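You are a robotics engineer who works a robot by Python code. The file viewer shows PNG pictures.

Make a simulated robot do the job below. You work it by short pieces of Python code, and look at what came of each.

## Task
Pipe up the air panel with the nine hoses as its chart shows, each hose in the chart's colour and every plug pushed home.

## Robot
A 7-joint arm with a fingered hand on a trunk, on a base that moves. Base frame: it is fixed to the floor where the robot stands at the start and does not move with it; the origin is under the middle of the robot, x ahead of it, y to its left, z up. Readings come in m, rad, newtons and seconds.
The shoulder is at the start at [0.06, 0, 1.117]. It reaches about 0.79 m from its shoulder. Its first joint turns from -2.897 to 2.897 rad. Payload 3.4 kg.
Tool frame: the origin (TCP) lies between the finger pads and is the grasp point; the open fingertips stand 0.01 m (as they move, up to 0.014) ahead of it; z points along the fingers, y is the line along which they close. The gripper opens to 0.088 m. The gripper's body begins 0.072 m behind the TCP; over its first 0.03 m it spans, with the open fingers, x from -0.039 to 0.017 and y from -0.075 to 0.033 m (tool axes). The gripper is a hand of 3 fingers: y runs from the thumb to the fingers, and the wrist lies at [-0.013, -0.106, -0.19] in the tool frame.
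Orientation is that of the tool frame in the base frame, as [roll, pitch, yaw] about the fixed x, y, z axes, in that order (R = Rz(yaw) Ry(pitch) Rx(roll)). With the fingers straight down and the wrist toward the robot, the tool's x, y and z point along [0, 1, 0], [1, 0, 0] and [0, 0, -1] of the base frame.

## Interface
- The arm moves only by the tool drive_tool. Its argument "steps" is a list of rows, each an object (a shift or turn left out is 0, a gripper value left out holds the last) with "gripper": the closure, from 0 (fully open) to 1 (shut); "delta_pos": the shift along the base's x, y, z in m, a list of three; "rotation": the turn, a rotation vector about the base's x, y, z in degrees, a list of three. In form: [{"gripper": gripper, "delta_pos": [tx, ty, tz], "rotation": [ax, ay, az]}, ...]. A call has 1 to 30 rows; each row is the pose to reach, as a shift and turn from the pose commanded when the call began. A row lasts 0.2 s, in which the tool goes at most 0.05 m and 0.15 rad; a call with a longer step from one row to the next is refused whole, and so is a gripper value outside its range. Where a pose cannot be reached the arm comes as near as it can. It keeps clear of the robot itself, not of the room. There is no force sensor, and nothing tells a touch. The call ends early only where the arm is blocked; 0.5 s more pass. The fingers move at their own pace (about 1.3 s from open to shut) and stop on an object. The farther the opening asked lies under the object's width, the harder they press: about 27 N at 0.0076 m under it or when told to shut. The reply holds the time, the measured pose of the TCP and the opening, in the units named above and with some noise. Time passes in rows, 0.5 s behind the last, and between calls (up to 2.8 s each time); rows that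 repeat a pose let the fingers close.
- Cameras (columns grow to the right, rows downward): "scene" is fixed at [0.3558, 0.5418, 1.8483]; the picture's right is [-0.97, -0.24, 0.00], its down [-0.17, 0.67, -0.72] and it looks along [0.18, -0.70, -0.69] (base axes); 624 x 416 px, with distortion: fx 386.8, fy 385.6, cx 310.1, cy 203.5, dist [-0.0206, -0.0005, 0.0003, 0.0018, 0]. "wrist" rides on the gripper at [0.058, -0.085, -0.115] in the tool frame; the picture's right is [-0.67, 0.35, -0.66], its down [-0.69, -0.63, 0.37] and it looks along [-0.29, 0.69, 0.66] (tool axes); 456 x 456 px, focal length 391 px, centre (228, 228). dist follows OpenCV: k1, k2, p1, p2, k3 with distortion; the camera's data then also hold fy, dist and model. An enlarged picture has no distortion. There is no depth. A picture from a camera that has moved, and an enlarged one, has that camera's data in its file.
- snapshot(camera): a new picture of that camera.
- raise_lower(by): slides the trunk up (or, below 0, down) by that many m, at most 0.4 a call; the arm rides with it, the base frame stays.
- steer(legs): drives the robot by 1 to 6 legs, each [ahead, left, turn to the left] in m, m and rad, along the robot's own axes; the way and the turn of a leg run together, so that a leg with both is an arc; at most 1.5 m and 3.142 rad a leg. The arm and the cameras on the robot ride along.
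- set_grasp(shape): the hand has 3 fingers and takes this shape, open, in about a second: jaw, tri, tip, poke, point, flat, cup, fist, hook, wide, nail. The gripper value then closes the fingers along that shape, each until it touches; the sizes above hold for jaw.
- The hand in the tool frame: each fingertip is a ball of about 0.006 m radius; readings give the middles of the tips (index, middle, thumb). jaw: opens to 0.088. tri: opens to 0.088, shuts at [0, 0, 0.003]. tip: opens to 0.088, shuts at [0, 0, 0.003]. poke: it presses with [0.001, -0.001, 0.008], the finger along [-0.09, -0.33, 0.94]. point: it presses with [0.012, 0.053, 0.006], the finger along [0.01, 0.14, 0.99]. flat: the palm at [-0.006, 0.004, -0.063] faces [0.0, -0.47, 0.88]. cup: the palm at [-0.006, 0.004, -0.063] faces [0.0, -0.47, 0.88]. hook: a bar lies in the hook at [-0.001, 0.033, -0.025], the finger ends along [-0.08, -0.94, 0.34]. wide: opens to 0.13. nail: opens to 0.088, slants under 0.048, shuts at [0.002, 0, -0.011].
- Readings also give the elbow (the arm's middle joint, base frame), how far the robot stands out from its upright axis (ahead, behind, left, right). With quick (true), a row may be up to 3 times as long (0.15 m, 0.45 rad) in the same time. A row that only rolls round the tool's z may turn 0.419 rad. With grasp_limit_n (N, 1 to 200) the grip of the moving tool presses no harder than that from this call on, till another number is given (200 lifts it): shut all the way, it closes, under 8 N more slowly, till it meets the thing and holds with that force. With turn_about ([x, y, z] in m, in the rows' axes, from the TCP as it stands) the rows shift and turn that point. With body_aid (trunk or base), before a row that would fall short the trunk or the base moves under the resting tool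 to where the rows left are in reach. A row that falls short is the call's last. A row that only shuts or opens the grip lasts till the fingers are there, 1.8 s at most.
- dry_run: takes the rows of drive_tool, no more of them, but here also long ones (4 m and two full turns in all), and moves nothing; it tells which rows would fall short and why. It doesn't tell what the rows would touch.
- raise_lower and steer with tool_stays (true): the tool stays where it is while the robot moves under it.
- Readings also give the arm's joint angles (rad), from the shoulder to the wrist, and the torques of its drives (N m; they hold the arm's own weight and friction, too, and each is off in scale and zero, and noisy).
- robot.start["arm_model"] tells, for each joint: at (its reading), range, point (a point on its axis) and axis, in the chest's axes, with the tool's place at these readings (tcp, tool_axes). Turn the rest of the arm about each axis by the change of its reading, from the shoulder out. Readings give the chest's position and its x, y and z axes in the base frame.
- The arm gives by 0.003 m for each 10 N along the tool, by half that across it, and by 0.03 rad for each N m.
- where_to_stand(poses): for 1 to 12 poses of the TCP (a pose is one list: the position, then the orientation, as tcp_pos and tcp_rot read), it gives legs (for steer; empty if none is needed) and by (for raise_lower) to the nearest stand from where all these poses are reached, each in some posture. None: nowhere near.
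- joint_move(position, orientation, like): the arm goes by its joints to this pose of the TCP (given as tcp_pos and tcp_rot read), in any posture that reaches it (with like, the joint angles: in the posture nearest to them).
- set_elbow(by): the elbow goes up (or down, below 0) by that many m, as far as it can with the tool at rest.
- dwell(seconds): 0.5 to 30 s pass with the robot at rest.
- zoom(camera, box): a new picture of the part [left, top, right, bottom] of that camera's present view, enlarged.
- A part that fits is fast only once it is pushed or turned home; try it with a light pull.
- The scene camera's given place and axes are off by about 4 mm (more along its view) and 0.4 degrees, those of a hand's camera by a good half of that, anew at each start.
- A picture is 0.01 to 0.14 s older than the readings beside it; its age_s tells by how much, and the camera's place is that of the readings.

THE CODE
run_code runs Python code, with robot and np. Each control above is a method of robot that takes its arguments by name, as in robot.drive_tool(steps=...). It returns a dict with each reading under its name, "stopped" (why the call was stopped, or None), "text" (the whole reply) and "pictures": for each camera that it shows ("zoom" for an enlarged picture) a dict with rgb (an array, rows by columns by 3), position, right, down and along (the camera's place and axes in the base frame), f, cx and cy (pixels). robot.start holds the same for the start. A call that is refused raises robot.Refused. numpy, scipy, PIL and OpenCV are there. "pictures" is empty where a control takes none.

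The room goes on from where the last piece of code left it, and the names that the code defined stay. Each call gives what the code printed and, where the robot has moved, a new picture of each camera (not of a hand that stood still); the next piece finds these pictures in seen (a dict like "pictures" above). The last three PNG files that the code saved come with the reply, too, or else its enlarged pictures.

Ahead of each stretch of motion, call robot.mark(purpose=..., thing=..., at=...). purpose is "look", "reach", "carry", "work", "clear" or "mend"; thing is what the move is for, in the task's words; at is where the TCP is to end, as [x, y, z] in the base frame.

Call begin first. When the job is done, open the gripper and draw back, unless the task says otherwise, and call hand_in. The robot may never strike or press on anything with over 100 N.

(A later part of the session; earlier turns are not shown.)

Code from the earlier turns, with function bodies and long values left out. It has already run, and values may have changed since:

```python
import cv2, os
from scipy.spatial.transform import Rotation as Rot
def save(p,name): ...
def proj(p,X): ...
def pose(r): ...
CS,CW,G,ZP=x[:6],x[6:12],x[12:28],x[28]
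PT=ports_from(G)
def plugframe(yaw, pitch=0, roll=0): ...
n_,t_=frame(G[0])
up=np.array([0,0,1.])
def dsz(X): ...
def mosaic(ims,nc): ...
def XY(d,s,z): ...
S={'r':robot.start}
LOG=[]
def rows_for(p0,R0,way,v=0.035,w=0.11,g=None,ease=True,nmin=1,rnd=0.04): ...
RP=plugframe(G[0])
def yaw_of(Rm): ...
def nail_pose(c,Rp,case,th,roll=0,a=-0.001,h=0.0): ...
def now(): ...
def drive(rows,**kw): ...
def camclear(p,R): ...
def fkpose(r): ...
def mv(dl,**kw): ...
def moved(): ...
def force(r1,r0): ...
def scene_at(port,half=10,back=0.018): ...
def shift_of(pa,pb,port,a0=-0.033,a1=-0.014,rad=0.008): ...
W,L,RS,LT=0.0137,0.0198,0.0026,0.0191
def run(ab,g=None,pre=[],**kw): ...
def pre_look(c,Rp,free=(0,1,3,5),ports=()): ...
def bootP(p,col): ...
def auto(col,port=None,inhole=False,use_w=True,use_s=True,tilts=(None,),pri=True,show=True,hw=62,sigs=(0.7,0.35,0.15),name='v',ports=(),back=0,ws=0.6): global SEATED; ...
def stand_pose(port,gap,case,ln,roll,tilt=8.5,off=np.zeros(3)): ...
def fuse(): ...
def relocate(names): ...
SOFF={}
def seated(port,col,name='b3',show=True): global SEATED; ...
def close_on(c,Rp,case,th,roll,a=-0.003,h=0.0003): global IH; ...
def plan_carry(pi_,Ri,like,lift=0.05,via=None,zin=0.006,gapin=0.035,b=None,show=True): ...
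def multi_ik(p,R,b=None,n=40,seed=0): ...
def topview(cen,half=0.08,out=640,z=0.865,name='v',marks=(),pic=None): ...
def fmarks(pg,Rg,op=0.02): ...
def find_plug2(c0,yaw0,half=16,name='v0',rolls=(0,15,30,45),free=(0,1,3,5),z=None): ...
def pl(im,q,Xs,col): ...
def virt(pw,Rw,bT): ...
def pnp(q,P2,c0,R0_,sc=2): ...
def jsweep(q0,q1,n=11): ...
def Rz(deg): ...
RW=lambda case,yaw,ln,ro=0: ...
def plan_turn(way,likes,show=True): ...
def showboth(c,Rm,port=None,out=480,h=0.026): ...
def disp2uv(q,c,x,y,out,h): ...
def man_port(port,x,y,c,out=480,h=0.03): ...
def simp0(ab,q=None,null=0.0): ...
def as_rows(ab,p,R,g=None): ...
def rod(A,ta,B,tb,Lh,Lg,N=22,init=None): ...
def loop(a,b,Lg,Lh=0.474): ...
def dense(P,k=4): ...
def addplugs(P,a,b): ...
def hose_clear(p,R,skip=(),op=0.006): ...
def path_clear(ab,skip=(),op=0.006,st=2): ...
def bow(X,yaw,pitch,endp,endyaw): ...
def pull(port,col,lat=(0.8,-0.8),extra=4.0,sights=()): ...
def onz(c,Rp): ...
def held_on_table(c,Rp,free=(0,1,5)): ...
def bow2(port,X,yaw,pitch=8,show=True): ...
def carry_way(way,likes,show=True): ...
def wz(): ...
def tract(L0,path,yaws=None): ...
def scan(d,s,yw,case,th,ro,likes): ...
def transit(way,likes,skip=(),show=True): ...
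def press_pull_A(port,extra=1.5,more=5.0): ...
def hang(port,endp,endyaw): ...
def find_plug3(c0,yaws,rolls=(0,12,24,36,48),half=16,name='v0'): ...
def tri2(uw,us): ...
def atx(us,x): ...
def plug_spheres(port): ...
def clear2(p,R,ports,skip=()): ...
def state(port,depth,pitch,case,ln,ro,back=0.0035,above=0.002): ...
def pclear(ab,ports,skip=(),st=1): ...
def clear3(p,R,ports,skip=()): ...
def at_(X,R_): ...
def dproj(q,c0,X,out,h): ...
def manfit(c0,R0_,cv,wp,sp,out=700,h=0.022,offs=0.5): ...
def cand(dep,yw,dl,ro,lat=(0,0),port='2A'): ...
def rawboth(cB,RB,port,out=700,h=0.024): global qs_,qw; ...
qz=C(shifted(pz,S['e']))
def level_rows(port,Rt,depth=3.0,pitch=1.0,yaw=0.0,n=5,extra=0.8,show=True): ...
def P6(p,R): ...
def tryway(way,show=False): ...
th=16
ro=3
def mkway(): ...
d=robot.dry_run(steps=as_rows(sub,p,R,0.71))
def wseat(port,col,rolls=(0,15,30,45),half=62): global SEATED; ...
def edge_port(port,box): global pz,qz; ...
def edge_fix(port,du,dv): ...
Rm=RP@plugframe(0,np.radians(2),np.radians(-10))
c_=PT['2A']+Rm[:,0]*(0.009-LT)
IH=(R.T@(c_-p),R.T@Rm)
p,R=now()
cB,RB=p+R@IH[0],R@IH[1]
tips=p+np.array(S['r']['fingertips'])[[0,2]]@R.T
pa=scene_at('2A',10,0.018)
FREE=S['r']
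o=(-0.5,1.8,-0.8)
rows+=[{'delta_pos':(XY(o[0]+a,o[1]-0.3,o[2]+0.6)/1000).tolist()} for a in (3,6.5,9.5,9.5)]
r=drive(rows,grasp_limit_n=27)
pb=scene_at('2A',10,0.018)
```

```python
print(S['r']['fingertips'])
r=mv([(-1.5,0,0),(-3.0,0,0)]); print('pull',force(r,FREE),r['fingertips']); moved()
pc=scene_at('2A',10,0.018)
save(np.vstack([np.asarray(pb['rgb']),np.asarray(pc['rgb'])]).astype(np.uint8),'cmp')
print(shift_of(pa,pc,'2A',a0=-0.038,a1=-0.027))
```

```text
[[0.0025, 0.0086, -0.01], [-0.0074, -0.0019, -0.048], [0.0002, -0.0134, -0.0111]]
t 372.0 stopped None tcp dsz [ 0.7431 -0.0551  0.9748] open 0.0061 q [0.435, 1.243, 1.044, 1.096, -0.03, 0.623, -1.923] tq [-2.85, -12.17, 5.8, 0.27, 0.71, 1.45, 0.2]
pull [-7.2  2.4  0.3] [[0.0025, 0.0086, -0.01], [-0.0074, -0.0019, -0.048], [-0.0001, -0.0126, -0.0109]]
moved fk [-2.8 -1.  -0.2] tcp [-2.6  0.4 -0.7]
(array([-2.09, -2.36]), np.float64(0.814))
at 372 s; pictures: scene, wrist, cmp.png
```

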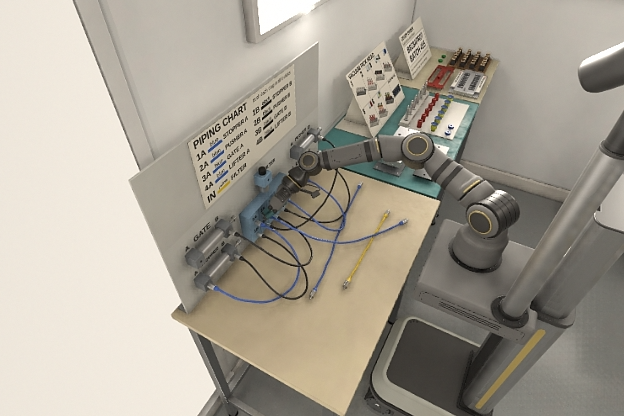

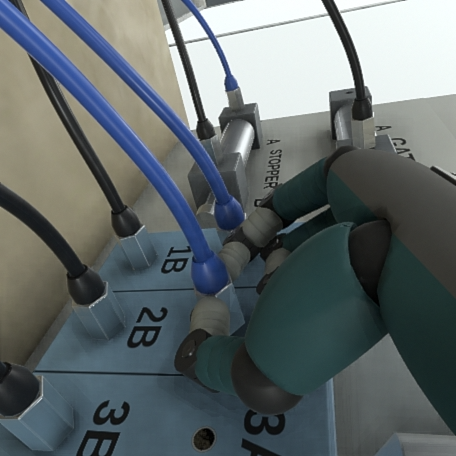

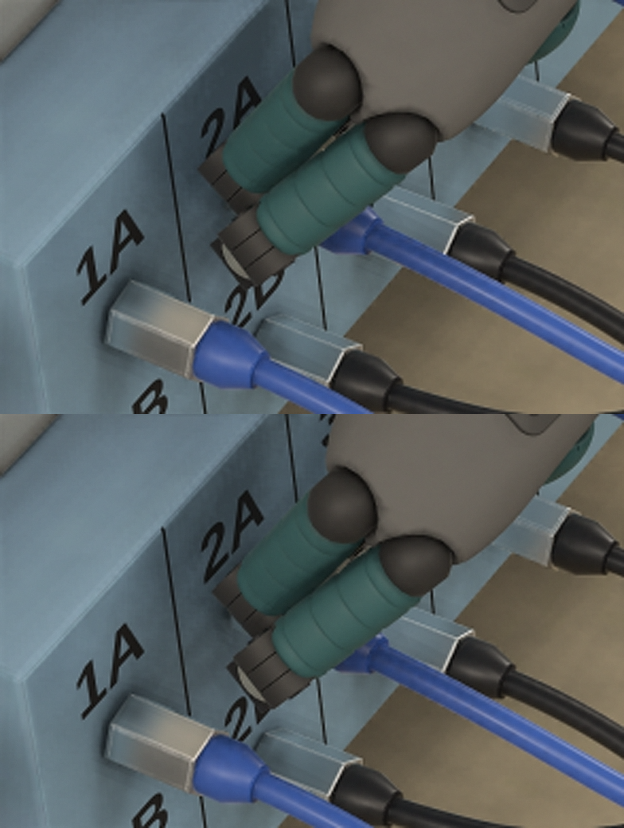

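```python
def near_port(r):
    p=pose(r)[0]; k=min(PT,key=lambda k:np.linalg.norm(PT[k]-p)); return k,np.linalg.norm(PT[k]-p)
last=None
for i,r in enumerate(LOG):
    k,dd=near_port(r)
    if dd<0.03 and r['shape']=='nail':
        # reference: the next reading with open fingers at this port
        j=next((j for j in range(i,len(LOG)) if LOG[j]['opening']>0.0125 and near_port(LOG[j])[0]==k and near_port(LOG[j])[1]<0.03),None)
        if k!=last: print('---',k); last=k
        f=force(r,LOG[j]) if j is not None else None
        print(i,r['t'],'d',np.round(dsz(fkpose(r)-PT[k])*1000,1),'open',r['opening'],'F',f,'tq6',r['joint torques'][5])
```

```text
6  4.4 -8.2] open 0.0217 F [0. 0. 0.] tq6 0.17
--- 1B
28 55.8 d [-29.3   5.6  -9.5] open 0.0079 F [-0.9  0.6  1.1] tq6 0.27
29 57.4 d [-17.1   7.3 -12.8] open 0.0072 F [0.2 0.4 0.7] tq6 0.03
30 59.6 d [ -6.    5.1 -12.5] open 0.006 F [17.3 -3.7  0.8] tq6 -3.76
31 61.1 d [ -7.    3.7 -10.6] open 0.0057 F [ 3.  -3.4  1. ] tq6 -1.01
32 62.0 d [-7.6  3.5 -9.1] open 0.0052 F [ 5.2 -3.2  4.9] tq6 -1.4
33 63.0 d [-4.   3.1 -9.3] open 0.0054 F [11.4 -4.3  3.1] tq6 -2.65
34 64.1 d [ -0.    2.5 -10.6] open 0.0054 F [25.2 -3.2  4.7] tq6 -5.32
35 65.1 d [-4.   3.5 -8.7] open 0.005 F [-0.5 -3.1  1.7] tq6 -0.29
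36 68.4 d [-10.2   2.5  -7.9] open 0.0075 F [ 0.6 -1.7 -1.1] tq6 -0.26
37 69.6 d [-5.1  2.  -8.5] open 0.0075 F [12.2 -1.9 -1.6] tq6 -2.41
38 70.5 d [-1.5  3.5 -8.4] open 0.0079 F [19.3 -0.7 -2.6] tq6 -3.67
39 71.6 d [-7.2  1.7 -8.6] open 0.0066 F [-5.2  0.6 -3.2] tq6 1.22
40 72.1 d [-7.1  3.5 -9.6] open 0.0067 F [-2.9  1.2 -2.6] tq6 0.81
41 73.3 d [ -6.3   3.1 -10.9] open 0.0273 F [0. 0. 0.] tq6 0.05
--- STA
46 89.1 d [-26.5   6.1  -8.9] open 0.0064 F [-0.1 -0.1  0.1] tq6 -0.16
47 90.4 d [-18.3   4.9  -9.8] open 0.0063 F [5.  0.6 2.2] tq6 -1.47
48 92.0 d [ -8.5   5.2 -10.7] open 0.0063 F [16.2  1.2  1.5] tq6 -3.6
49 93.0 d [ -5.    5.6 -10.6] open 0.0063 F [17.8  2.5  1.9] tq6 -4.0
50 93.7 d [ -3.2   5.5 -10.1] open 0.0062 F [21.2  3.   2.2] tq6 -4.72
51 94.8 d [-9.6  5.3 -9. ] open 0.0049 F [-7.9  0.9 -0.2] tq6 1.23
52 95.7 d [-10.2   5.4  -9.6] open 0.023 F [0. 0. 0.] tq6 -0.26
--- 1A
56 109.1 d [-23.4   4.7 -13.5] open 0.0066 F [-0.1 -0.1  0.5] tq6 -0.06
57 110.7 d [-14.1   9.  -11.2] open 0.0059 F [ 4.1 -4.5  4.4] tq6 -1.26
58 112.2 d [-13.6   7.1  -9.5] open 0.0041 F [ 1.8 -3.5  4.1] tq6 -0.64
59 113.2 d [-13.9   5.7  -7.1] open 0.003 F [ 5.  -5.8  7.4] tq6 -1.69
60 114.7 d [-5.7  3.9 -8. ] open 0.0031 F [14.5 -5.9  6.2] tq6 -3.54
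61 115.7 d [-3.1  4.7 -8.9] open 0.0038 F [24.9 -6.7  5.4] tq6 -5.69
62 116.8 d [-11.1   2.3  -7.1] open 0.0026 F [-8.9 -2.9  4.1] tq6 1.37
63 117.8 d [-10.6   0.6  -5.9] open 0.0232 F [0. 0. 0.] tq6 0.01
--- GAB
68 131.4 d [-18.7   6.2 -17. ] open 0.0054 F [-0.2 -0.1  0.1] tq6 0.01
69 133.1 d [-15.2   7.9 -11.1] open 0.0037 F [ 2.8 -3.9  6.8] tq6 -1.1
70 134.3 d [-13.8   5.4  -7.9] open 0.003 F [ 5.8 -4.6  5.4] tq6 -1.65
71 135.8 d [-5.3  6.1 -8.6] open 0.003 F [15.8 -3.3  5.4] tq6 -3.75
72 136.6 d [-3.9  5.6 -9. ] open 0.0043 F [17.7 -4.7  5. ] tq6 -4.13
73 137.7 d [-9.4  4.3 -6.8] open 0.0031 F [-5.9 -3.7  3.8] tq6 0.77
74 138.8 d [-9.2  3.9 -6.4] open 0.023 F [0. 0. 0.] tq6 -0.1
--- 3B
79 157.9 d [-18.3   0.5  -9.8] open 0.0041 F [-0.3 -0.4  0.2] tq6 -0.25
80 159.2 d [-12.9  -0.1  -9.1] open 0.0037 F [ 2.9 -1.2  2.6] tq6 -1.01
81 160.4 d [-1.   0.9 -8. ] open 0.0036 F [15.3 -1.4 -0.2] tq6 -3.51
82 161.1 d [ 0.1  0.8 -9.5] open 0.0042 F [20.6 -3.4  1.3] tq6 -4.74
83 161.8 d [  0.3   1.8 -10.2] open 0.0043 F [23.5 -2.7  0.6] tq6 -5.29
84 162.9 d [-5.7 -0.7 -7.6] open 0.0032 F [-7.1 -4.6  1.4] tq6 1.01
85 164.3 d [-4.9 -1.1 -6.8] open 0.0273 F [0. 0. 0.] tq6 -0.24
--- LIB
90 181.9 d [-22.    1.7 -14.7] open 0.0062 F [ 0.6 -0.3 -0.4] tq6 -0.32
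91 183.2 d [-16.    1.7 -15.4] open 0.0061 F [4.4 0.9 3.2] tq6 -1.27
92 184.6 d [ -5.7   0.7 -15.2] open 0.0061 F [14.6  0.2  3.6] tq6 -3.36
93 185.4 d [ -3.9   1.9 -15.6] open 0.0067 F [17.3  0.5  4.6] tq6 -3.87
94 186.1 d [ -3.4   1.3 -15. ] open 0.0066 F [15.3  1.3  2.3] tq6 -3.36
95 187.2 d [ -7.1   3.5 -13.1] open 0.0062 F [0.4 2.4 3.9] tq6 -0.59
96 188.0 d [ -9.6   2.6 -12.6] open 0.0062 F [-5.3  2.6  3.9] tq6 0.4
97 188.9 d [ -8.4   2.9 -12.5] open 0.0219 F [0. 0. 0.] tq6 -0.36
--- 4B
102 208.6 d [-19.3  -1.  -18. ] open 0.0068 F [-0.  -0.2 -0.5] tq6 -0.03
103 209.5 d [-15.8  -0.  -18.6] open 0.0073 F [ 0.1  0.2 -0.9] tq6 -0.05
104 211.5 d [-11.1   1.4 -11.1] open 0.0038 F [ 5.7 -2.9  8.2] tq6 -1.86
105 213.3 d [-0.8  0.2 -6.6] open 0.0038 F [19.9 -0.8 -1.3] tq6 -4.15
106 215.9 d [-11.1  -1.4  -9.4] open 0.0208 F [0. 0. 0.] tq6 -0.16
107 218.2 d [-11.4   1.2 -13.4] open 0.0072 F [ 0.6  0.2 -0.8] tq6 -0.27
108 219.0 d [-10.6   1.6 -13.4] open 0.0067 F [ 6.5 -0.   2.2] tq6 -1.57
109 220.1 d [ -7.8   2.4 -12.9] open 0.0066 F [13.8 -1.9  3.3] tq6 -3.2
110 221.2 d [ -2.7   2.5 -11.1] open 0.0067 F [14.9 -2.7  4.3] tq6 -3.6
111 221.9 d [ -1.3   1.2 -11. ] open 0.0063 F [18.  -3.8  7.3] tq6 -4.41
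112 222.6 d [ -0.7   1.1 -12.3] open 0.0057 F [22.4 -3.1  6.6] tq6 -5.26
113 223.6 d [-5.1 -0.3 -9.6] open 0.0053 F [-4.1 -3.1  1. ] tq6 0.48
114 224.2 d [ -7.2  -0.8 -10.2] open 0.005 F [-7.1 -1.8  1.7] tq6 1.27
115 225.2 d [ -6.7  -2.4 -10.2] open 0.0235 F [0. 0. 0.] tq6 -0.17
--- 4A
119 238.4 d [-19.4   3.4 -18.6] open 0.0074 F [-0.6 -0.4  0.1] tq6 -0.02
120 238.9 d [-18.7   2.  -17.4] open 0.0074 F [-0.6 -0.3  0.1] tq6 -0.01
121 240.6 d [-13.9  -1.1  -6.4] open 0.006 F [ 1.4 -2.7  7.3] tq6 -1.0
122 241.9 d [-8.1  2.2 -8.6] open 0.0066 F [ 9.8 -2.7  4.3] tq6 -2.44
123 242.9 d [-1.6  1.8 -9.2] open 0.0066 F [18.7 -3.6  5.1] tq6 -4.35
124 244.1 d [-8.6 -1.7 -8.1] open 0.0057 F [-8.5 -1.7  3.5] tq6 1.38
125 245.1 d [-6.9 -2.9 -7.7] open 0.0249 F [0. 0. 0.] tq6 -0.19
--- LIA
130 262.5 d [-23.6  -0.4 -13.8] open 0.0059 F [ 1.3 -0.3 -1.5] tq6 -0.3
131 263.9 d [-16.6   1.9 -14.3] open 0.0064 F [7.1 1.8 3.8] tq6 -1.81
132 265.1 d [ -8.    1.9 -15.2] open 0.0069 F [17.2  2.1  3.2] tq6 -3.85
133 266.1 d [ -5.3   1.5 -14.3] open 0.0068 F [18.4  0.7  2. ] tq6 -3.96
134 267.1 d [-10.6   2.1 -13.5] open 0.0062 F [-4.1  1.7 -1.1] tq6 0.7
135 268.1 d [-10.3   2.8 -13.2] open 0.0266 F [0. 0. 0.] tq6 -0.12
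--- PUB
140 283.3 d [-23.1   1.9 -15.3] open 0.0061 F [-0.8 -0.1  0.8] tq6 -0.3
141 284.8 d [-17.3   0.4 -12. ] open 0.0055 F [ 3.4 -1.5  4.6] tq6 -1.52
142 286.0 d [-13.3  -0.3 -12.2] open 0.0045 F [10.5 -2.5  4.4] tq6 -2.69
143 287.3 d [ -5.7   0.  -12. ] open 0.0045 F [17.4 -2.7  4. ] tq6 -3.95
144 288.0 d [ -4.6  -0.1 -11.6] open 0.0045 F [19.4 -2.4  4.3] tq6 -4.33
145 289.1 d [-11.9   1.3 -11.4] open 0.0048 F [-9.4  2.2  1.8] tq6 1.28
146 290.1 d [-11.5   1.1 -10.9] open 0.0217 F [0. 0. 0.] tq6 -0.33
--- 2B
151 323.9 d [-17.9   1.4  -6.9] open 0.0071 F [0.4 1.4 2.1] tq6 -0.15
152 325.9 d [-14.9  -4.8  -7.9] open 0.0071 F [1.6 2.1 0.6] tq6 -0.34
153 327.2 d [-15.6   4.2  -7.8] open 0.0076 F [-1.   1.1  3.1] tq6 -0.2
154 328.5 d [-11.6   4.5  -8.7] open 0.0075 F [2.8 2.5 2.6] tq6 -0.62
155 329.8 d [-6.6  3.3 -8.6] open 0.0075 F [9.2 1.7 2.3] tq6 -1.9
156 330.8 d [ 0.1  4.9 -9.4] open 0.0078 F [16.5  2.5  4. ] tq6 -3.53
157 331.8 d [-5.   2.8 -9.2] open 0.006 F [-4.4 -0.2  1.8] tq6 0.43
158 332.4 d [-6.4  1.8 -8.2] open 0.0051 F [-9.6 -0.3  3.1] tq6 1.3
159 333.3 d [-5.4  2.7 -9.8] open 0.0141 F [0. 0. 0.] tq6 -0.21
--- 2A
162 345.5 d [-20.    4.4 -13.9] open 0.0059 F [-0.1 -0.7  0.5] tq6 -0.26
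163 347.6 d [-14.9   6.4 -17.9] open 0.0068 F [-0.9 -0.6  0. ] tq6 -0.07
164 349.0 d [-11.5   5.1 -15.2] open 0.0068 F [ 2.  -2.1  1.2] tq6 -0.65
165 350.5 d [-9.7  2.6 -9.1] open 0.005 F [ 2.3 -4.9  4.6] tq6 -1.2
166 352.2 d [-4.3  4.  -6.8] open 0.0051 F [11.6 -2.2  2.8] tq6 -2.75
167 353.6 d [ 2.2  3.2 -5.2] open 0.0054 F [15.7 -1.5  2.7] tq6 -3.54
168 354.7 d [-5.5  0.8 -6.4] open 0.0042 F [-8.4 -1.6  0.1] tq6 1.42
169 355.7 d [-4.   1.4 -6.7] open 0.0181 F [0. 0. 0.] tq6 -0.2
170 357.7 d [ -5.4   2.6 -10.7] open 0.0084 F [ 0.4 -0.6 -0.5] tq6 -0.24
171 359.1 d [ 0.7  2.7 -9.8] open 0.0085 F [13.3 -0.  -1.3] tq6 -2.76
172 360.0 d [  4.    3.5 -10.3] open 0.0086 F [19.7  0.8 -1.9] tq6 -3.83
173 361.3 d [-5.4  0.9 -9.2] open 0.0058 F [-7.6 -2.   0.3] tq6 1.3
174 362.8 d [-18.9   1.6 -10.5] open 0.0065 F [-0.3 -0.5  0.6] tq6 -0.13
175 364.2 d [ -6.6   4.8 -11.1] open 0.0065 F [ 4.9  0.8 -0.2] tq6 -0.93
176 366.0 d [-1.5  4.5 -8.5] open 0.0069 F [10.3 -0.5  1. ] tq6 -2.16
177 368.5 d [ -4.1   0.6 -10. ] open 0.0185 F [0. 0. 0.] tq6 -0.06
178 370.1 d [  1.    4.2 -10.8] open 0.0102 F None tq6 -2.68
179 371.1 d [-7.1  3.7 -9.3] open 0.0071 F None tq6 1.62
180 372.0 d [-10.    2.8  -9.5] open 0.0061 F None tq6 1.45
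at 372 s; pictures: none, as the robot has not moved
```

```python
robot.mark(purpose='work',thing='push blue hose plug home in 2A',at=[float(a) for a in now()[0]+n_*0.008])
r=mv([(3,-0.2,0),(7.5,-0.5,0),(12,-0.8,0),(16,-1.0,0),(19,-1.0,0),(19,-1.0,0)]); print(force(r,FREE),r['fingertips']); moved()
relocate(['3A']); res_=auto('blue','2A',inhole=True,tilts=((29,-4,0),),pri=False,name='v1')
pd_=scene_at('2A',10,0.018)
save(np.vstack([np.asarray(pa['rgb']),np.asarray(pd_['rgb'])]).astype(np.uint8),'cmp')
print(shift_of(pa,pd_,'2A',a0=-0.038,a1=-0.027))
for i,r_ in enumerate(LOG[:28]):
    k,dd=near_port(r_)
    if dd<0.03: print(i,k,r_['t'],np.round(dsz(fkpose(r_)-PT[k])*1000,1),r_['opening'],r_['joint torques'][5])
```

```text
t 373.5 stopped None tcp dsz [ 0.7515 -0.055   0.9771] open 0.0074 q [0.377, 1.283, 1.033, 0.969, -0.037, 0.696, -1.927] tq [0.1, -14.88, 5.4, -6.95, 0.32, -2.87, -0.39]
[15.6  3.8 -0.8] [[0.0026, 0.0093, -0.0111], [-0.0074, -0.0019, -0.048], [0.0054, -0.0113, -0.0118]]
moved fk [11.1  0.6 -0.8] tcp [8.3 0.1 2.3]
3A 0.83 [-0.2  0. ] | 
stand shift [-0.1  0.1  0. ] [-0.1 -0.1 -0.1  0.2  0.1  0.   0.   0.1 -0.2  0.3 -0.3]
plug [ 0.7464 -0.0584  0.9834] ypr [  0.9  -0.3 -19. ] | in hand [ 0.5 -1.8 -8.8] tilt 32.0 skew -3.7
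score 0.29 tip - port [11.7  0.4 -0.1] scene off [-0.  0. -0.] lean 31.4
(array([ 0.19, -0.26]), np.float64(0.88))
14 STB 29.4 [-21.7   1.8 -10.6] 0.0071 0.05
15 STB 31.0 [-13.8   4.3 -10.6] 0.0071 1.07
16 STB 32.4 [-11.7   3.7 -12.1] 0.0055 2.05
17 STB 33.1 [-10.1   4.1 -10. ] 0.0053 2.32
18 STB 34.0 [ -8.3   4.8 -10.5] 0.0052 2.45
19 STB 34.8 [-3.9  4.3 -9.7] 0.0054 3.05
20 STB 35.6 [-3.   3.9 -8.8] 0.0053 3.52
21 STB 36.8 [-7.9  4.2 -7.9] 0.0043 -1.23
22 STB 37.7 [-8.6  4.4 -8.2] 0.0217 0.17
at 374 s; pictures: scene, wrist, v1.png, cmp.png
```

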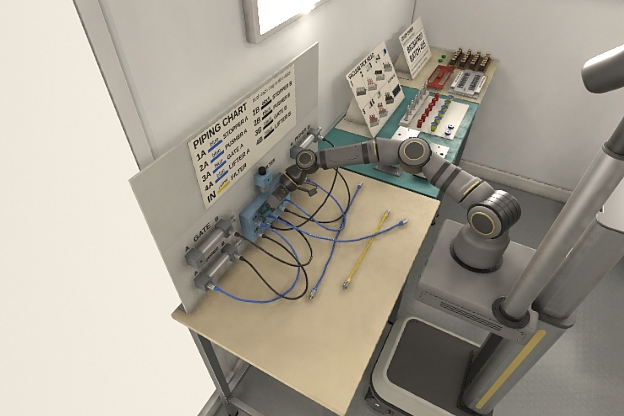

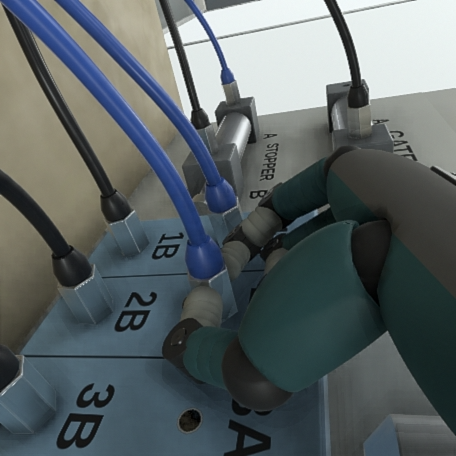

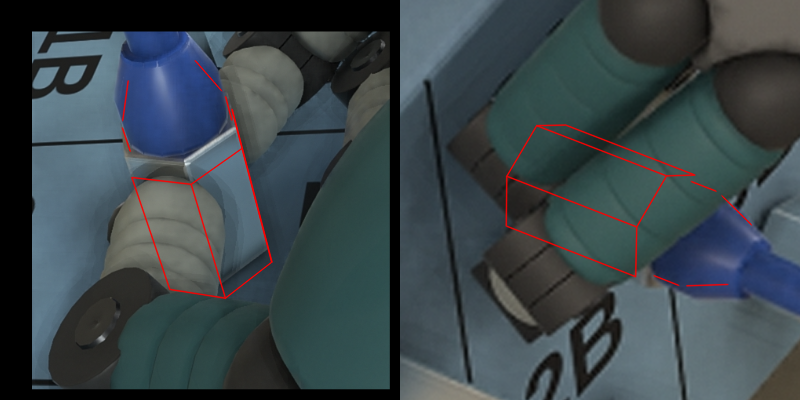

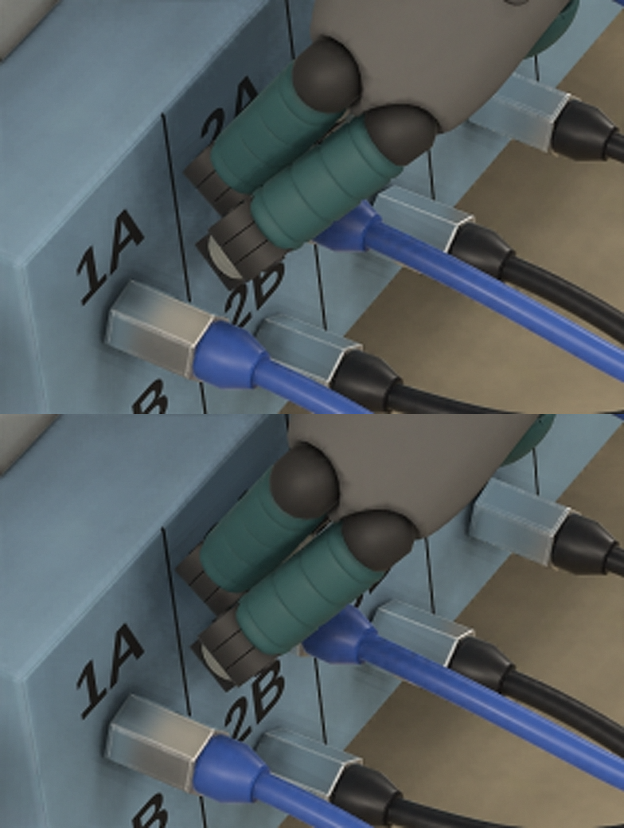

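```python
p,R=now(); robot.mark(purpose='clear',thing='blue hose plug in 2A',at=[float(a) for a in p-n_*0.005])
rows=[{'delta_pos':(XY(*a)/1000).tolist()} for a in [(-4,-0.5,0),(-8.5,-1.0,0)]]+[{'delta_pos':(XY(-8.5,-1.0,0)/1000).tolist(),'gripper':0.79}]
r=drive(rows); print(force(r,FREE)); relocate(['3A'])
wseat('2A','blue',rolls=(-25,-10)); wseat('2B','black',rolls=(38,)); wseat('1B','black',half=45); 
pe=scene_at('2A',10,0.018); print(shift_of(pa,pe,'2A',a0=-0.038,a1=-0.027))
```

```text
t 375.3 stopped None tcp dsz [ 0.7486 -0.0552  0.9748] open 0.0192 q [0.408, 1.264, 1.04, 1.03, -0.033, 0.663, -1.929] tq [-0.04, -13.31, 4.67, -3.03, 0.35, -0.12, -0.01]
[ 0.1 -0.2 -0. ]
3A 0.8 [-1.5  0.9] | 
stand shift [-0.2  1.3 -0.8] [-0.  -0.4  0.1  1.8 -1.1  0.1  0.   0.2 -0.5 -0.8  1.1]
2A depth 9.2 yaw,pitch,roll [ -1.    2.6 -19.5] lat [ 0.1 -0.1] score 0.37
2B depth 9.1 yaw,pitch,roll [ 1.2  1.4 38. ] lat [ 0.1 -0.2] score 0.5
1B depth 8.6 yaw,pitch,roll [ 4.2  2.7 22.4] lat [0.4 0. ] score 0.46
(array([-0.  ,  0.38]), np.float64(0.964))
at 375 s; pictures: scene, wrist, w_2A.png, w_2B.png, w_1B.png
```

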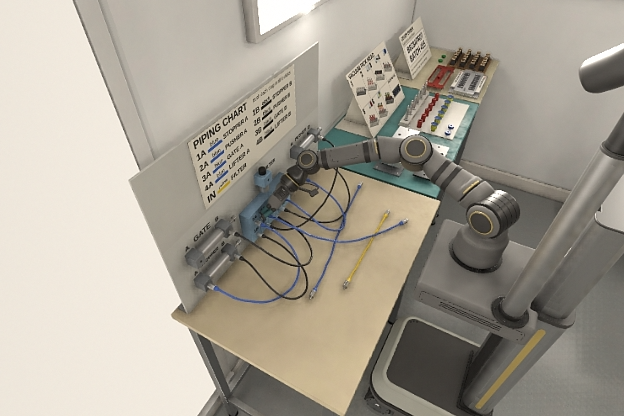

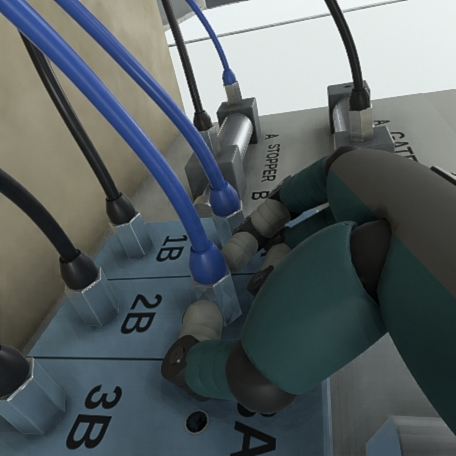

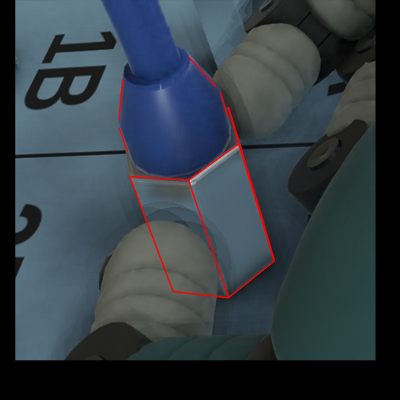

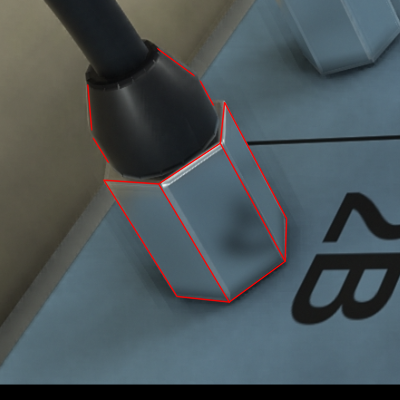

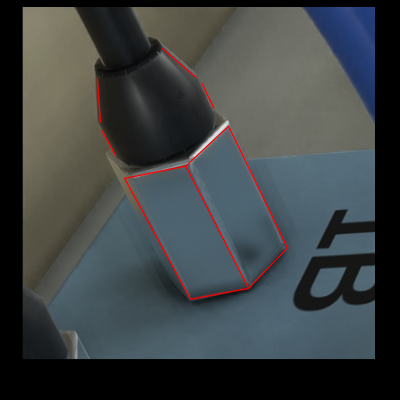

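```python
c,Rp=find_plug3(XY(0.3782,-0.3478,ZP),(-112,-117,-122),rolls=(0,15,30,45))
pg,Rg=nail_pose(c,plugframe(yaw_of(Rp)),'A',th,ro,a=-0.003,h=0.010)
p,R=now(); ab=tryway(mkway())
ang=[np.degrees(Rot.from_matrix(a[1]@R.T).magnitude()) for a in ab]; k=int(np.argmax(np.array(ang)>165)); print(k,len(ab))
pclear(ab[:3],('1A','4A'))
rows=as_rows(ab[:k+1],p,R,0.71)
for i in range(2): rows[i]['gripper']=0.79
d=robot.dry_run(steps=rows)['text']; print(d[:60])
if d.startswith('every') and np.linalg.norm(dsz(c)[:2]-[0.378,-0.348])<0.01:
    robot.mark(purpose='reach',thing='blue hose, right plug',at=[float(a) for a in pg])
    r=drive(rows); fuse()
    r=run(ab[k+1:],g=0.71); fuse()
    c2,R2=pre_look(c,Rp,free=(0,1,3,5))
```

```text
[(np.float64(0.39), [-119.0, 1.0, -4.0]), (np.float64(0.39), [-119.0, 0.0, -4.0]), (np.float64(0.39), [-119.0, 0.0, -4.0]), (np.float64(0.39), [-119.0, 0.0, -4.0]), (np.float64(0.39), [-119.0, 0.0, -4.0]), (np.float64(0.39), [-119.0, 0.0, -4.0])]
[ 0.3744 -0.3467  0.8688] [-119.2   -0.    -4.1]
45 end [-0.54  0.95 -0.93  1.99  0.58  1.29  2.97] maxerr 0.0001 min q2 0.09 min|q6| 0.39 max dq [0.15 0.13 0.16 0.19 0.11 0.08 0.23]
25 45
[ 0.732 -0.063  0.995] 1A 18.8 idx0 | hose 25.1 idx1:b1
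[ 0.706 -0.071  1.02 ] 4A 49.5 th0 | hose 49.7 idx0:b1
Traceback (most recent call last):
  File "code290", line 6, in <module>
    pclear(ab[:3],('1A','4A'))
    ~~~~~~^^^^^^^^^^^^^^^^^^^^
  File "code223", line 3, in pclear
    o=clear2(p_,R_,ports,skip); k=min((k for k in o if k not in('face','hose')),key=lambda k:o[k][0]); print(np.round(dsz(p_+R_@IH[0]),3),k,float(o[k][0]),o[k][1],'| hose',float(o['hose'][0]),o['hose'][1])
  File "code222", line 23, in clear2
    o['hose']=(round(b[0]*1000,1),b[1]); m=X[:,2]<1.022; o['face']=round(((0.754-X[m,0]-HR[m]).min())*1000,1); return o
                                                                          ~~~~~~~~~~~~~~~~~~~~~~~~^^
ValueError: zero-size array to reduction operation minimum which has no identity
at 375 s; pictures: v0.png
```

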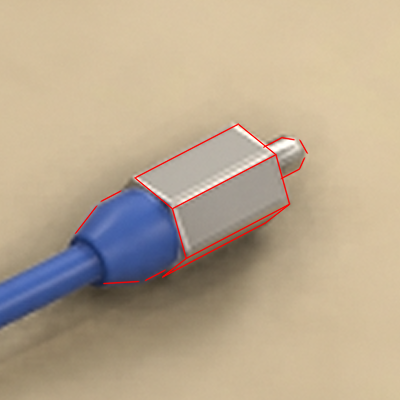

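```python
rows=as_rows(ab[:k+1],p,R,0.71)
for i in range(2): rows[i]['gripper']=0.79
d=robot.dry_run(steps=rows)['text']; print(d[:60])
if d.startswith('every'):
    robot.mark(purpose='reach',thing='blue hose, right plug',at=[float(a) for a in pg])
    r=drive(rows); fuse()
    r=run(ab[k+1:],g=0.71); fuse()
    c2,R2=pre_look(c,Rp,free=(0,1,3,5))
```

```text
every row is in reach
fingertips at the last pose, as now be
t 381.2 stopped None tcp dsz [ 0.5156 -0.2319  1.0053] open 0.0249 q [-0.363, 0.101, -0.192, 2.136, -0.574, 0.812, 1.948] tq [-0.14, -6.34, -0.05, -4.77, -0.22, 0.07, -0.05]
t 385.5 stopped None tcp dsz [ 0.3717 -0.347   0.8664] open 0.0249 q [-0.588, 1.005, -0.988, 1.995, 0.642, 1.325, 2.915] tq [0.06, -9.06, -4.03, -1.72, -0.27, 0.3, -0.05]
  err mm [-2.8  0.  -1.5] [-3.3 -1.7 -1.9] deg [0.2 0.1 0.1]
plug [ 0.3759 -0.3471  0.8688] [-2.306  0.002 -0.046] 0.36 tips mm [[-0.8, -23.7, 5.2], [-0.1, 13.4, 11.1]]
at 386 s; pictures: scene, wrist, v.png
```

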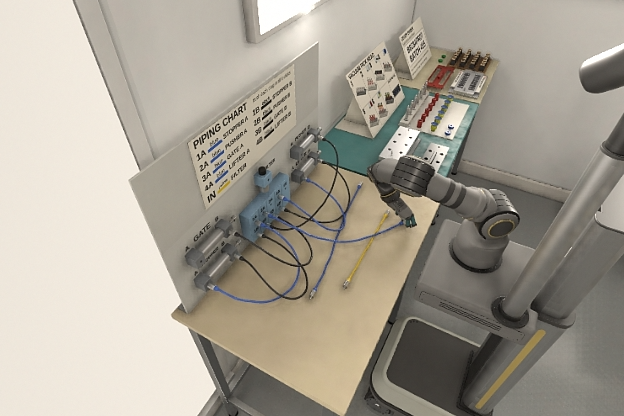

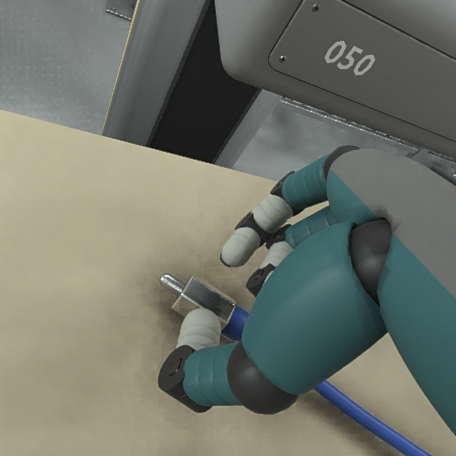

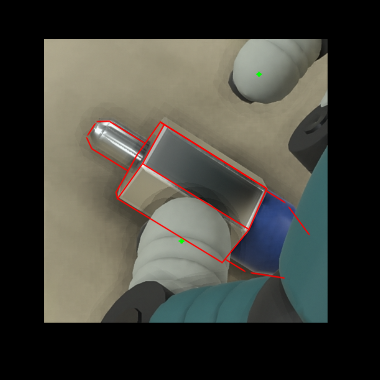

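```python
robot.mark(purpose='reach',thing='blue hose, right plug',at=[float(a) for a in nail_pose(c2,plugframe(yaw_of(R2)),'A',th,2,a=-0.004)[0]])
r=close_on(c2,R2,'A',th,2,a=-0.004,h=-0.0004)
cc,RR=held_on_table(c2,R2,free=(0,1,3,5))
COL={'STA':'blue','STB':'black','GAB':'black','1A':'blue','1B':'black','2A':'blue','2B':'black','3B':'black','4A':'blue','4B':'black','LIA':'blue','LIB':'black','PUB':'black'}
ims=[seated(k,COL[k],show=False)[1] for k in COL]
save(mosaic(ims+[ims[0]*0]*2,5),'b3')
```

```text
t 388.0 stopped None tcp dsz [ 0.3786 -0.3448  0.8579] open 0.0095 q [-0.572, 1.037, -0.958, 1.953, 0.644, 1.326, 2.915] tq [-0.01, -9.01, -4.05, -1.93, -0.35, 0.36, 0.0]
[[0.0031, 0.0088, -0.0111], [-0.0072, -0.003, -0.0457], [0.002, -0.0134, -0.0118]] err [2.7 0.6 1.2] [ 1.8 -0.1  0. ]
plug [ 0.3734 -0.3457  0.8688] ypr [-112.    -0.3   -1. ] | in hand [ 6.5  3.9 -9.1] tilt 16.5 skew -5.6
0.28 [[-4.3, -4.5, 0.8], [-3.4, 17.7, 2.1]] [0.8696 0.8709]
STA depth 8.7 yaw,pitch [2.6 4.4] score 0.46
STB depth 8.3 yaw,pitch [-3.3  0.5] score 0.56
GAB depth 8.9 yaw,pitch [1.4 3.3] score 0.58
1A depth 8.2 yaw,pitch [2.4 4.6] score 0.4
1B depth 8.4 yaw,pitch [0.5 0.6] score 0.58
2A depth 10.1 yaw,pitch [2.8 5.5] score 0.32
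2B depth 8.4 yaw,pitch [ 1.6 -1.2] score 0.44
3B depth 7.6 yaw,pitch [2.1 0.9] score 0.43
4A depth 8.1 yaw,pitch [-0.4  3.4] score 0.34
4B depth 8.0 yaw,pitch [2.  2.3] score 0.58
LIA depth 8.3 yaw,pitch [-2.6  2.4] score 0.33
LIB depth 9.7 yaw,pitch [0.1 3.9] score 0.62
PUB depth 8.3 yaw,pitch [-4.6  3.5] score 0.57
at 388 s; pictures: scene, wrist, v.png, b3.png
```

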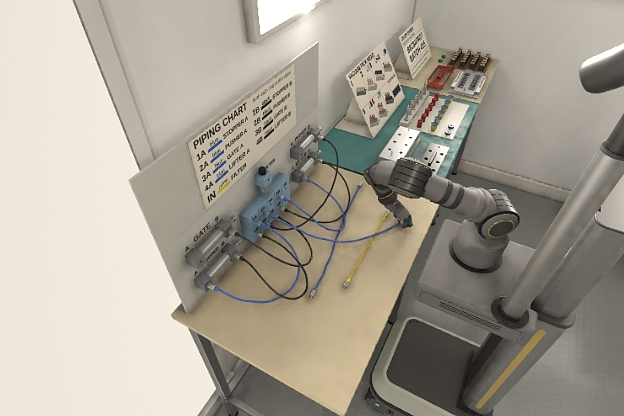

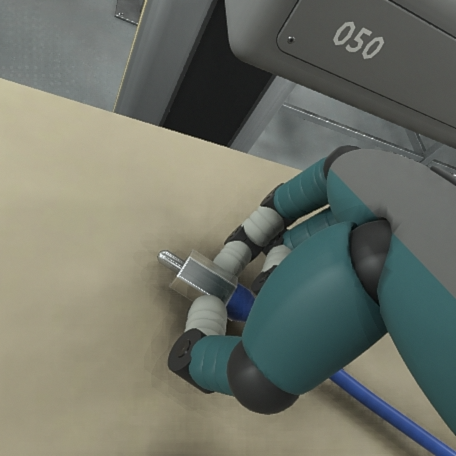

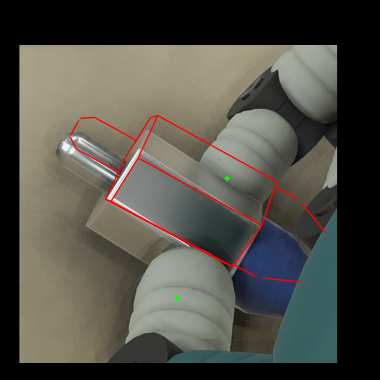

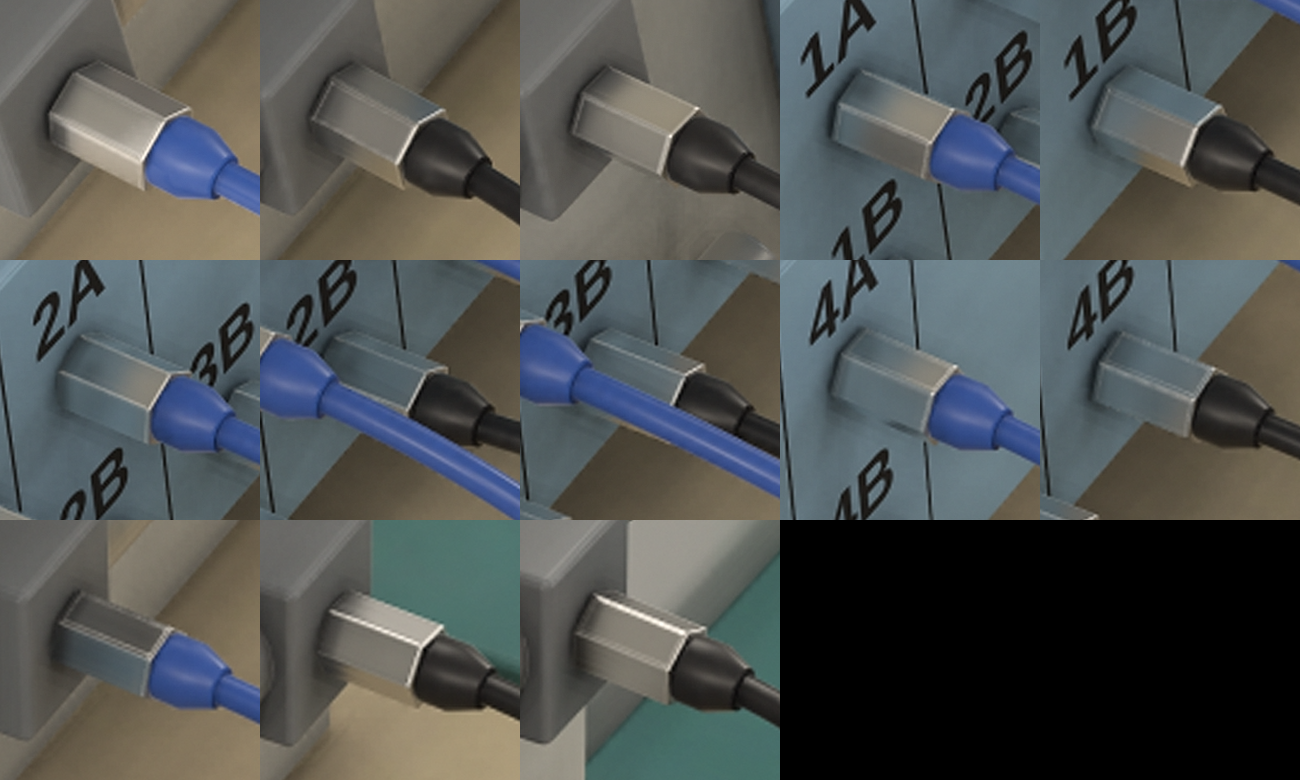

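```python
p,R=now(); c0=p+R@np.array([0.0065,-0.0022,-0.0092]); c0[2]=ZP
cc,RR=held_on_table(c0,plugframe(G[0]+np.radians(-117.5),0,np.radians(-3)),free=(0,1,3,5))
print(SOFF.keys(), {k:np.round(dsz(v)*1000,1).tolist() for k,v in SOFF.items()})
```

```text
plug [ 0.3802 -0.3489  0.8686] ypr [-116.1   -0.1   -5.2] | in hand [ 6.1 -3.5 -8.6] tilt 16.2 skew -1.5
0.27 [[-3.9, -12.3, 1.1], [-4.5, 9.9, 2.3]] [0.8696 0.8709]
dict_keys(['1A', '2A', '3A', '4A', 'IN', '1B', '2B', '3B', '4B', 'FIL', 'STA', 'STB', 'GAB', 'GAA', 'PUA', 'PUB', 'LIA', 'LIB']) {'1A': [0.0, -0.2, 0.1], '2A': [0.0, 0.1, 0.3], '3A': [0.0, 0.0, 0.2], '4A': [-0.0, 0.1, 0.2], 'IN': [0.0, 0.1, 0.2], '1B': [0.0, -0.0, -0.0], '2B': [0.0, 0.0, 0.3], '3B': [-0.0, -0.0, 0.0], '4B': [-0.0, -0.1, -0.0], 'FIL': [-0.0, 0.0, 0.1], 'STA': [-0.0, -0.2, -0.2], 'STB': [-0.0, -0.1, 0.2], 'GAB': [-0.0, 0.1, 0.1], 'GAA': [-0.0, 0.1, 0.3], 'PUA': [0.0, 0.2, 0.1], 'PUB': [0.0, 0.0, -0.1], 'LIA': [0.0, -0.3, -0.1], 'LIB': [-0.0, -0.4, -0.3]}
at 388 s; pictures: v.png
```

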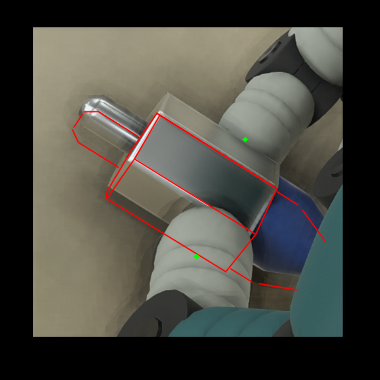

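```python
p,R=now(); IH=(np.array([0.0062,-0.0022,-0.0088]),IH[1])
pi_,Ri=stand_pose('PUA',0.008,'A',22,36,tilt=5)
way=[(p+up*0.05+n_*0.003,R),at_((0.45,-0.375,1.01),RW('A',-80,17,6)),at_((0.59,-0.35,1.07),RW('A',-32,20,22)),(pi_-n_*0.04+up*0.008-t_*0.004,Ri),(pi_,Ri)]
ab=carry_way(way,[None,None,None,[0.1,0.8,-0.1,1.05,0.1,1.0,1.65],None])
path_clear(ab,op=0.0); print(camclear(pi_,Ri), np.round([camclear(*a)[0] for a in ab[-6:]],3))
for X_,yw_ in (((0.45,-0.375,1.01),-80),((0.59,-0.35,1.07),-32),((0.72,-0.302,1.045),0)): bow2('2A',X_,yw_)
print(robot.dry_run(steps=as_rows(ab,p,R,1.0))['text'][:100])
```

```text
21 rows; postures [[-0.64, 0.93, -1.07, 1.97, 0.56, 1.42, 2.93], [-0.84, 0.74, -1.23, 1.88, 0.19, 1.35, 2.59], [-0.77, 0.52, -1.11, 1.7, 0.12, 1.01, 2.01], [0.09, 0.56, -0.1, 1.36, 0.07, 0.91, 1.6], [0.08, 0.74, -0.1, 1.1, 0.07, 1.0, 1.62]]
 front [0.543 0.552 0.562 0.567 0.574 0.601 0.624 0.653 0.687 0.711 0.752] 
 low [0.876 0.928 0.96  0.995 1.006 1.019 1.039 1.043 1.021 1.033 1.029]
23 [[0.379, -0.348, 0.871], [0.381, -0.348, 0.884], [0.397, -0.355, 0.936], [0.423, -0.366, 0.969], [0.449, -0.374, 1.004], [0.487, -0.371, 1.017], [0.527, -0.365, 1.031], [0.566, -0.356, 1.052], [0.605, -0.342, 1.057], [0.644, -0.32, 1.036], [0.683, -0.304, 1.05], [0.728, -0.299, 1.047]]
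sim end [ 0.23  0.74  0.15  1.11 -0.13  0.99  1.72] err 0.0 elbow [ 0.335 -0.278  1.288] min|J6| 0.92 margin [2.21 1.03 1.5  0.59 2.22 0.61 0.09]
[(0.099, 'wrist', 'k4'), (0.102, 'wrist', 'k4'), (0.125, 'wrist', 'k4'), (0.144, 'th knuckle', 'k3'), (0.145, 'th knuckle', 'k4'), (0.113, 'th knuckle', 'k4'), (0.084, 'th knuckle', 'k4'), (0.074, 'th knuckle', 'k4'), (0.055, 'idx tip', 'k4'), (0.02, 'idx tip', 'k4'), (0.035, 'idx knuckle', 'k4'), (0.057, 'palm', 'k4')]
[ 0.7521 -0.3001  1.201 ] [0.671 0.687 0.7   0.711 0.737 0.752]
[ 0.45  -0.375  1.01 ] -80 apex [ 0.442 -0.312  0.997]
[ 0.59 -0.35  1.07] -32 apex [ 0.501 -0.232  0.998]
[ 0.72  -0.302  1.045] 0 apex [ 0.556 -0.185  0.94 ]
every row is in reach
fingertips at the last pose, as now bent (base frame): [[0.624, -0.481, 1.04],
at 388 s; pictures: scene, wrist
```

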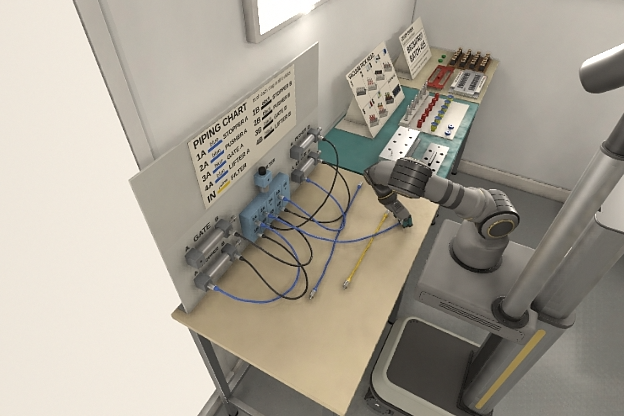

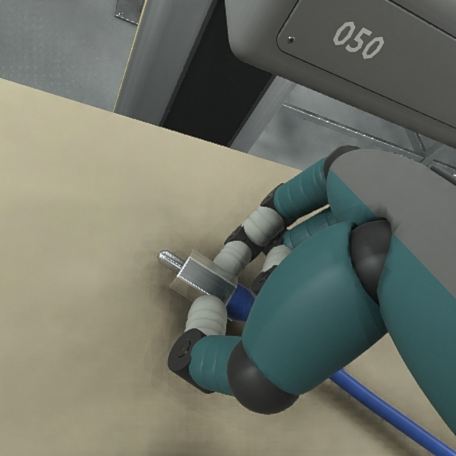

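```python
p,R=now()
rows,ab=rows_for(p,R,way,v=0.035,w=0.125); ab=[(p+up*0.002,R),(p+up*0.005,R)]+[a for a in ab if np.linalg.norm(a[0]-p)>0.008]
print(len(ab),np.round([dsz(a[0]+a[1]@IH[0]) for a in ab[::2]],3).tolist()); simp0(ab); path_clear(ab,op=0.0)
mc=min(hose_clear(*a,(),0.0)[0] for a in ab); print(mc)
if mc>0.025:
    robot.mark(purpose='carry',thing='blue hose plug to PUSHER A',at=[float(a) for a in pi_])
    r=run(ab,g=1.0,grasp_limit_n=27); FREE=r; print(r['fingertips'])
    relocate(['PUA']); res_=auto('blue','PUA',tilts=((5,0,0),(14,0,0),(-4,0,0),(5,-10,0),(5,10,0),(5,0,25),(-10,0,25)))
    p,R=now(); cB,RB=p+R@IH[0],R@IH[1]; showboth(cB,RB,'PUA',out=600,h=0.032)
```

```text
24 [[0.379, -0.348, 0.871], [0.38, -0.348, 0.882], [0.391, -0.352, 0.931], [0.416, -0.362, 0.964], [0.441, -0.371, 0.997], [0.474, -0.371, 1.02], [0.512, -0.364, 1.037], [0.551, -0.357, 1.053], [0.589, -0.349, 1.068], [0.628, -0.332, 1.064], [0.667, -0.313, 1.058], [0.715, -0.3, 1.049]]
sim end [ 0.19  0.73  0.09  1.11 -0.08  0.99  1.7 ] err 0.0 elbow [ 0.336 -0.273  1.288] min|J6| 0.91 margin [2.2  1.03 1.5  0.59 2.22 0.6  0.08]
[(0.099, 'wrist', 'k4'), (0.102, 'wrist', 'k4'), (0.122, 'wrist', 'k4'), (0.141, 'wrist', 'k4'), (0.149, 'th knuckle', 'k3'), (0.125, 'th knuckle', 'k4'), (0.098, 'th knuckle', 'k4'), (0.083, 'th knuckle', 'k4'), (0.075, 'idx tip', 'k4'), (0.045, 'idx tip', 'k4'), (0.035, 'idx knuckle', 'k4'), (0.054, 'idx knuckle', 'k4')]
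0.035
t 393.3 stopped None tcp dsz [ 0.7248 -0.2951  1.0368] open 0.0055 q [-0.234, 0.836, -0.681, 1.096, 0.564, 1.065, 1.398] tq [0.2, -12.54, -2.34, -4.83, 0.1, -0.31, 0.01]
  err mm [-0.9  0.1 -0.1] [-0.4 -0.5 -0.2] deg [-0.3  0.3  0.2]
[[0.0028, 0.0068, -0.0103], [-0.0068, -0.002, -0.0492], [0.0035, -0.0117, -0.0121]]
PUA 0.51 [-1.7 -3.6] | 
stand shift [ 0.2 -0.3 -0. ] [ 0.2 -0.4 -0.   0.   0.   0.  -0.2  0.5  0. ]
0.41 [-10.8  11.5  27.2]; 0.41 [-8. 10. 27.]; 0.39 [-11.3  15.9  27.1]; 0.41 [-8.   9.9 27. ]; 0.45 [-8.5 12.1  8.5]; 0.48 [-7.1 10.3 66.4]; 0.42 [-6.7 18.9 65.8]; plug [ 0.7278 -0.3006  1.0472] ypr [-7.1 10.3 66.4] | in hand [ 7.4 -1.3 -9.8] tilt 9.2 skew -0.4
score 0.48 tip - port [-7.4 -0.6 -0.6] scene off [ 0.2  0.2 -0.1] lean 21.7
at 393 s; pictures: scene, wrist, v.png
```

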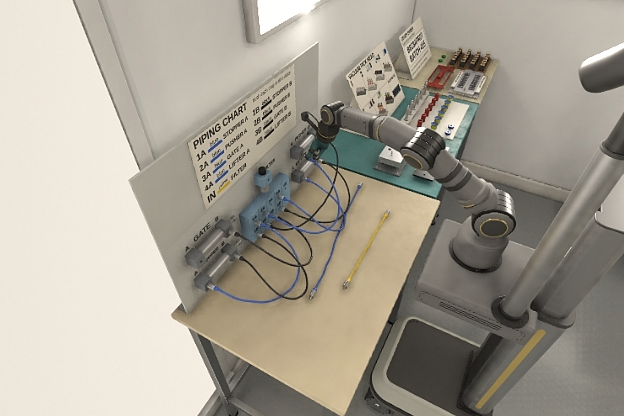

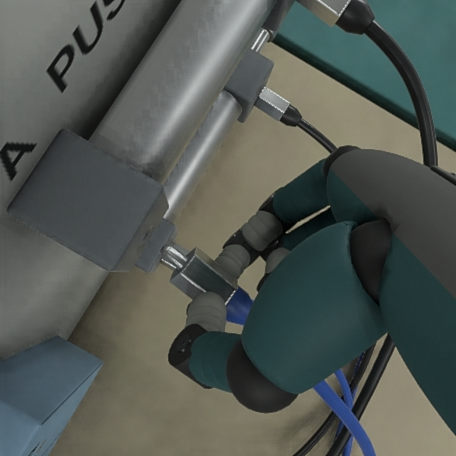

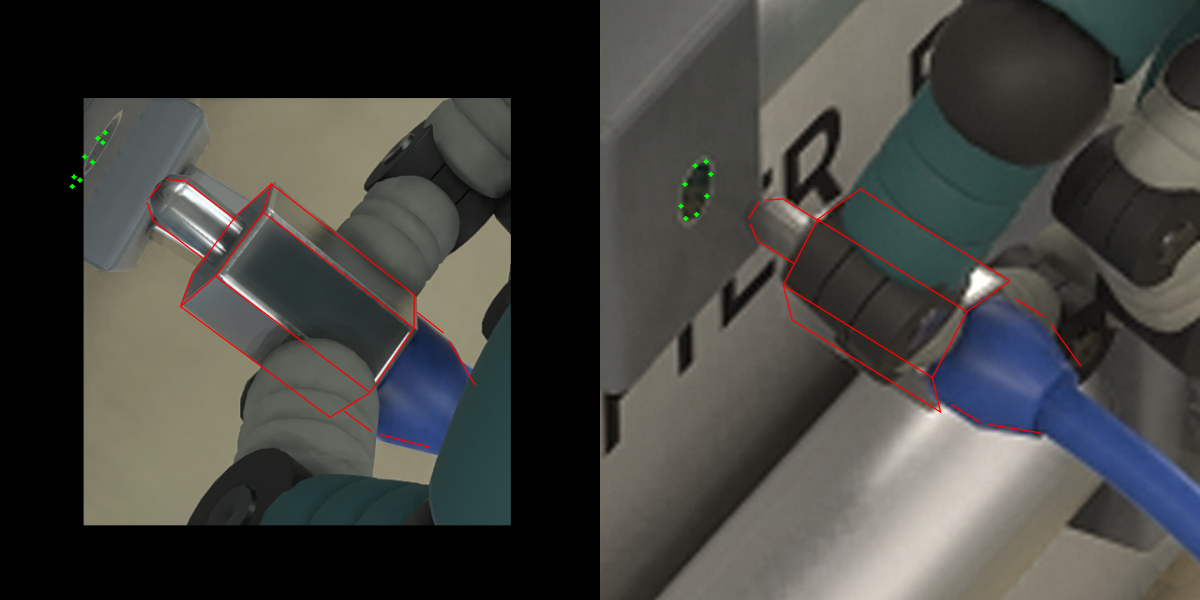

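```python
def wz2(box,name=None):
    pz_=robot.zoom(camera='wrist',box=box)['pictures']['zoom']; return np.asarray(pz_['rgb']).astype(np.uint8)
a=wz2([280,0,356,76]); b=wz2([236,62,312,138])
save(cv2.resize(np.hstack([a,b]),None,fx=1.4,fy=1.4,interpolation=cv2.INTER_CUBIC),'gaps')
edge_port('PUA',[112,196,188,272])
print(proj(qz,PT['PUA'])*2,(proj(qz,PT['PUA']+t_*0.001)-proj(qz,PT['PUA']))*2,(proj(qz,PT['PUA']+up*0.001)-proj(qz,PT['PUA']))*2,(proj(qz,PT['PUA']+n_*0.001)-proj(qz,PT['PUA']))*2, dsz(qz['position']))
```

```text
[364.6566 524.0571] [-17.9424  29.3451] [-4.2354 -2.9483] [-29.5931 -17.0874] [ 0.733  -0.3005  1.1907]
at 393 s; pictures: gaps.png, z.png
```

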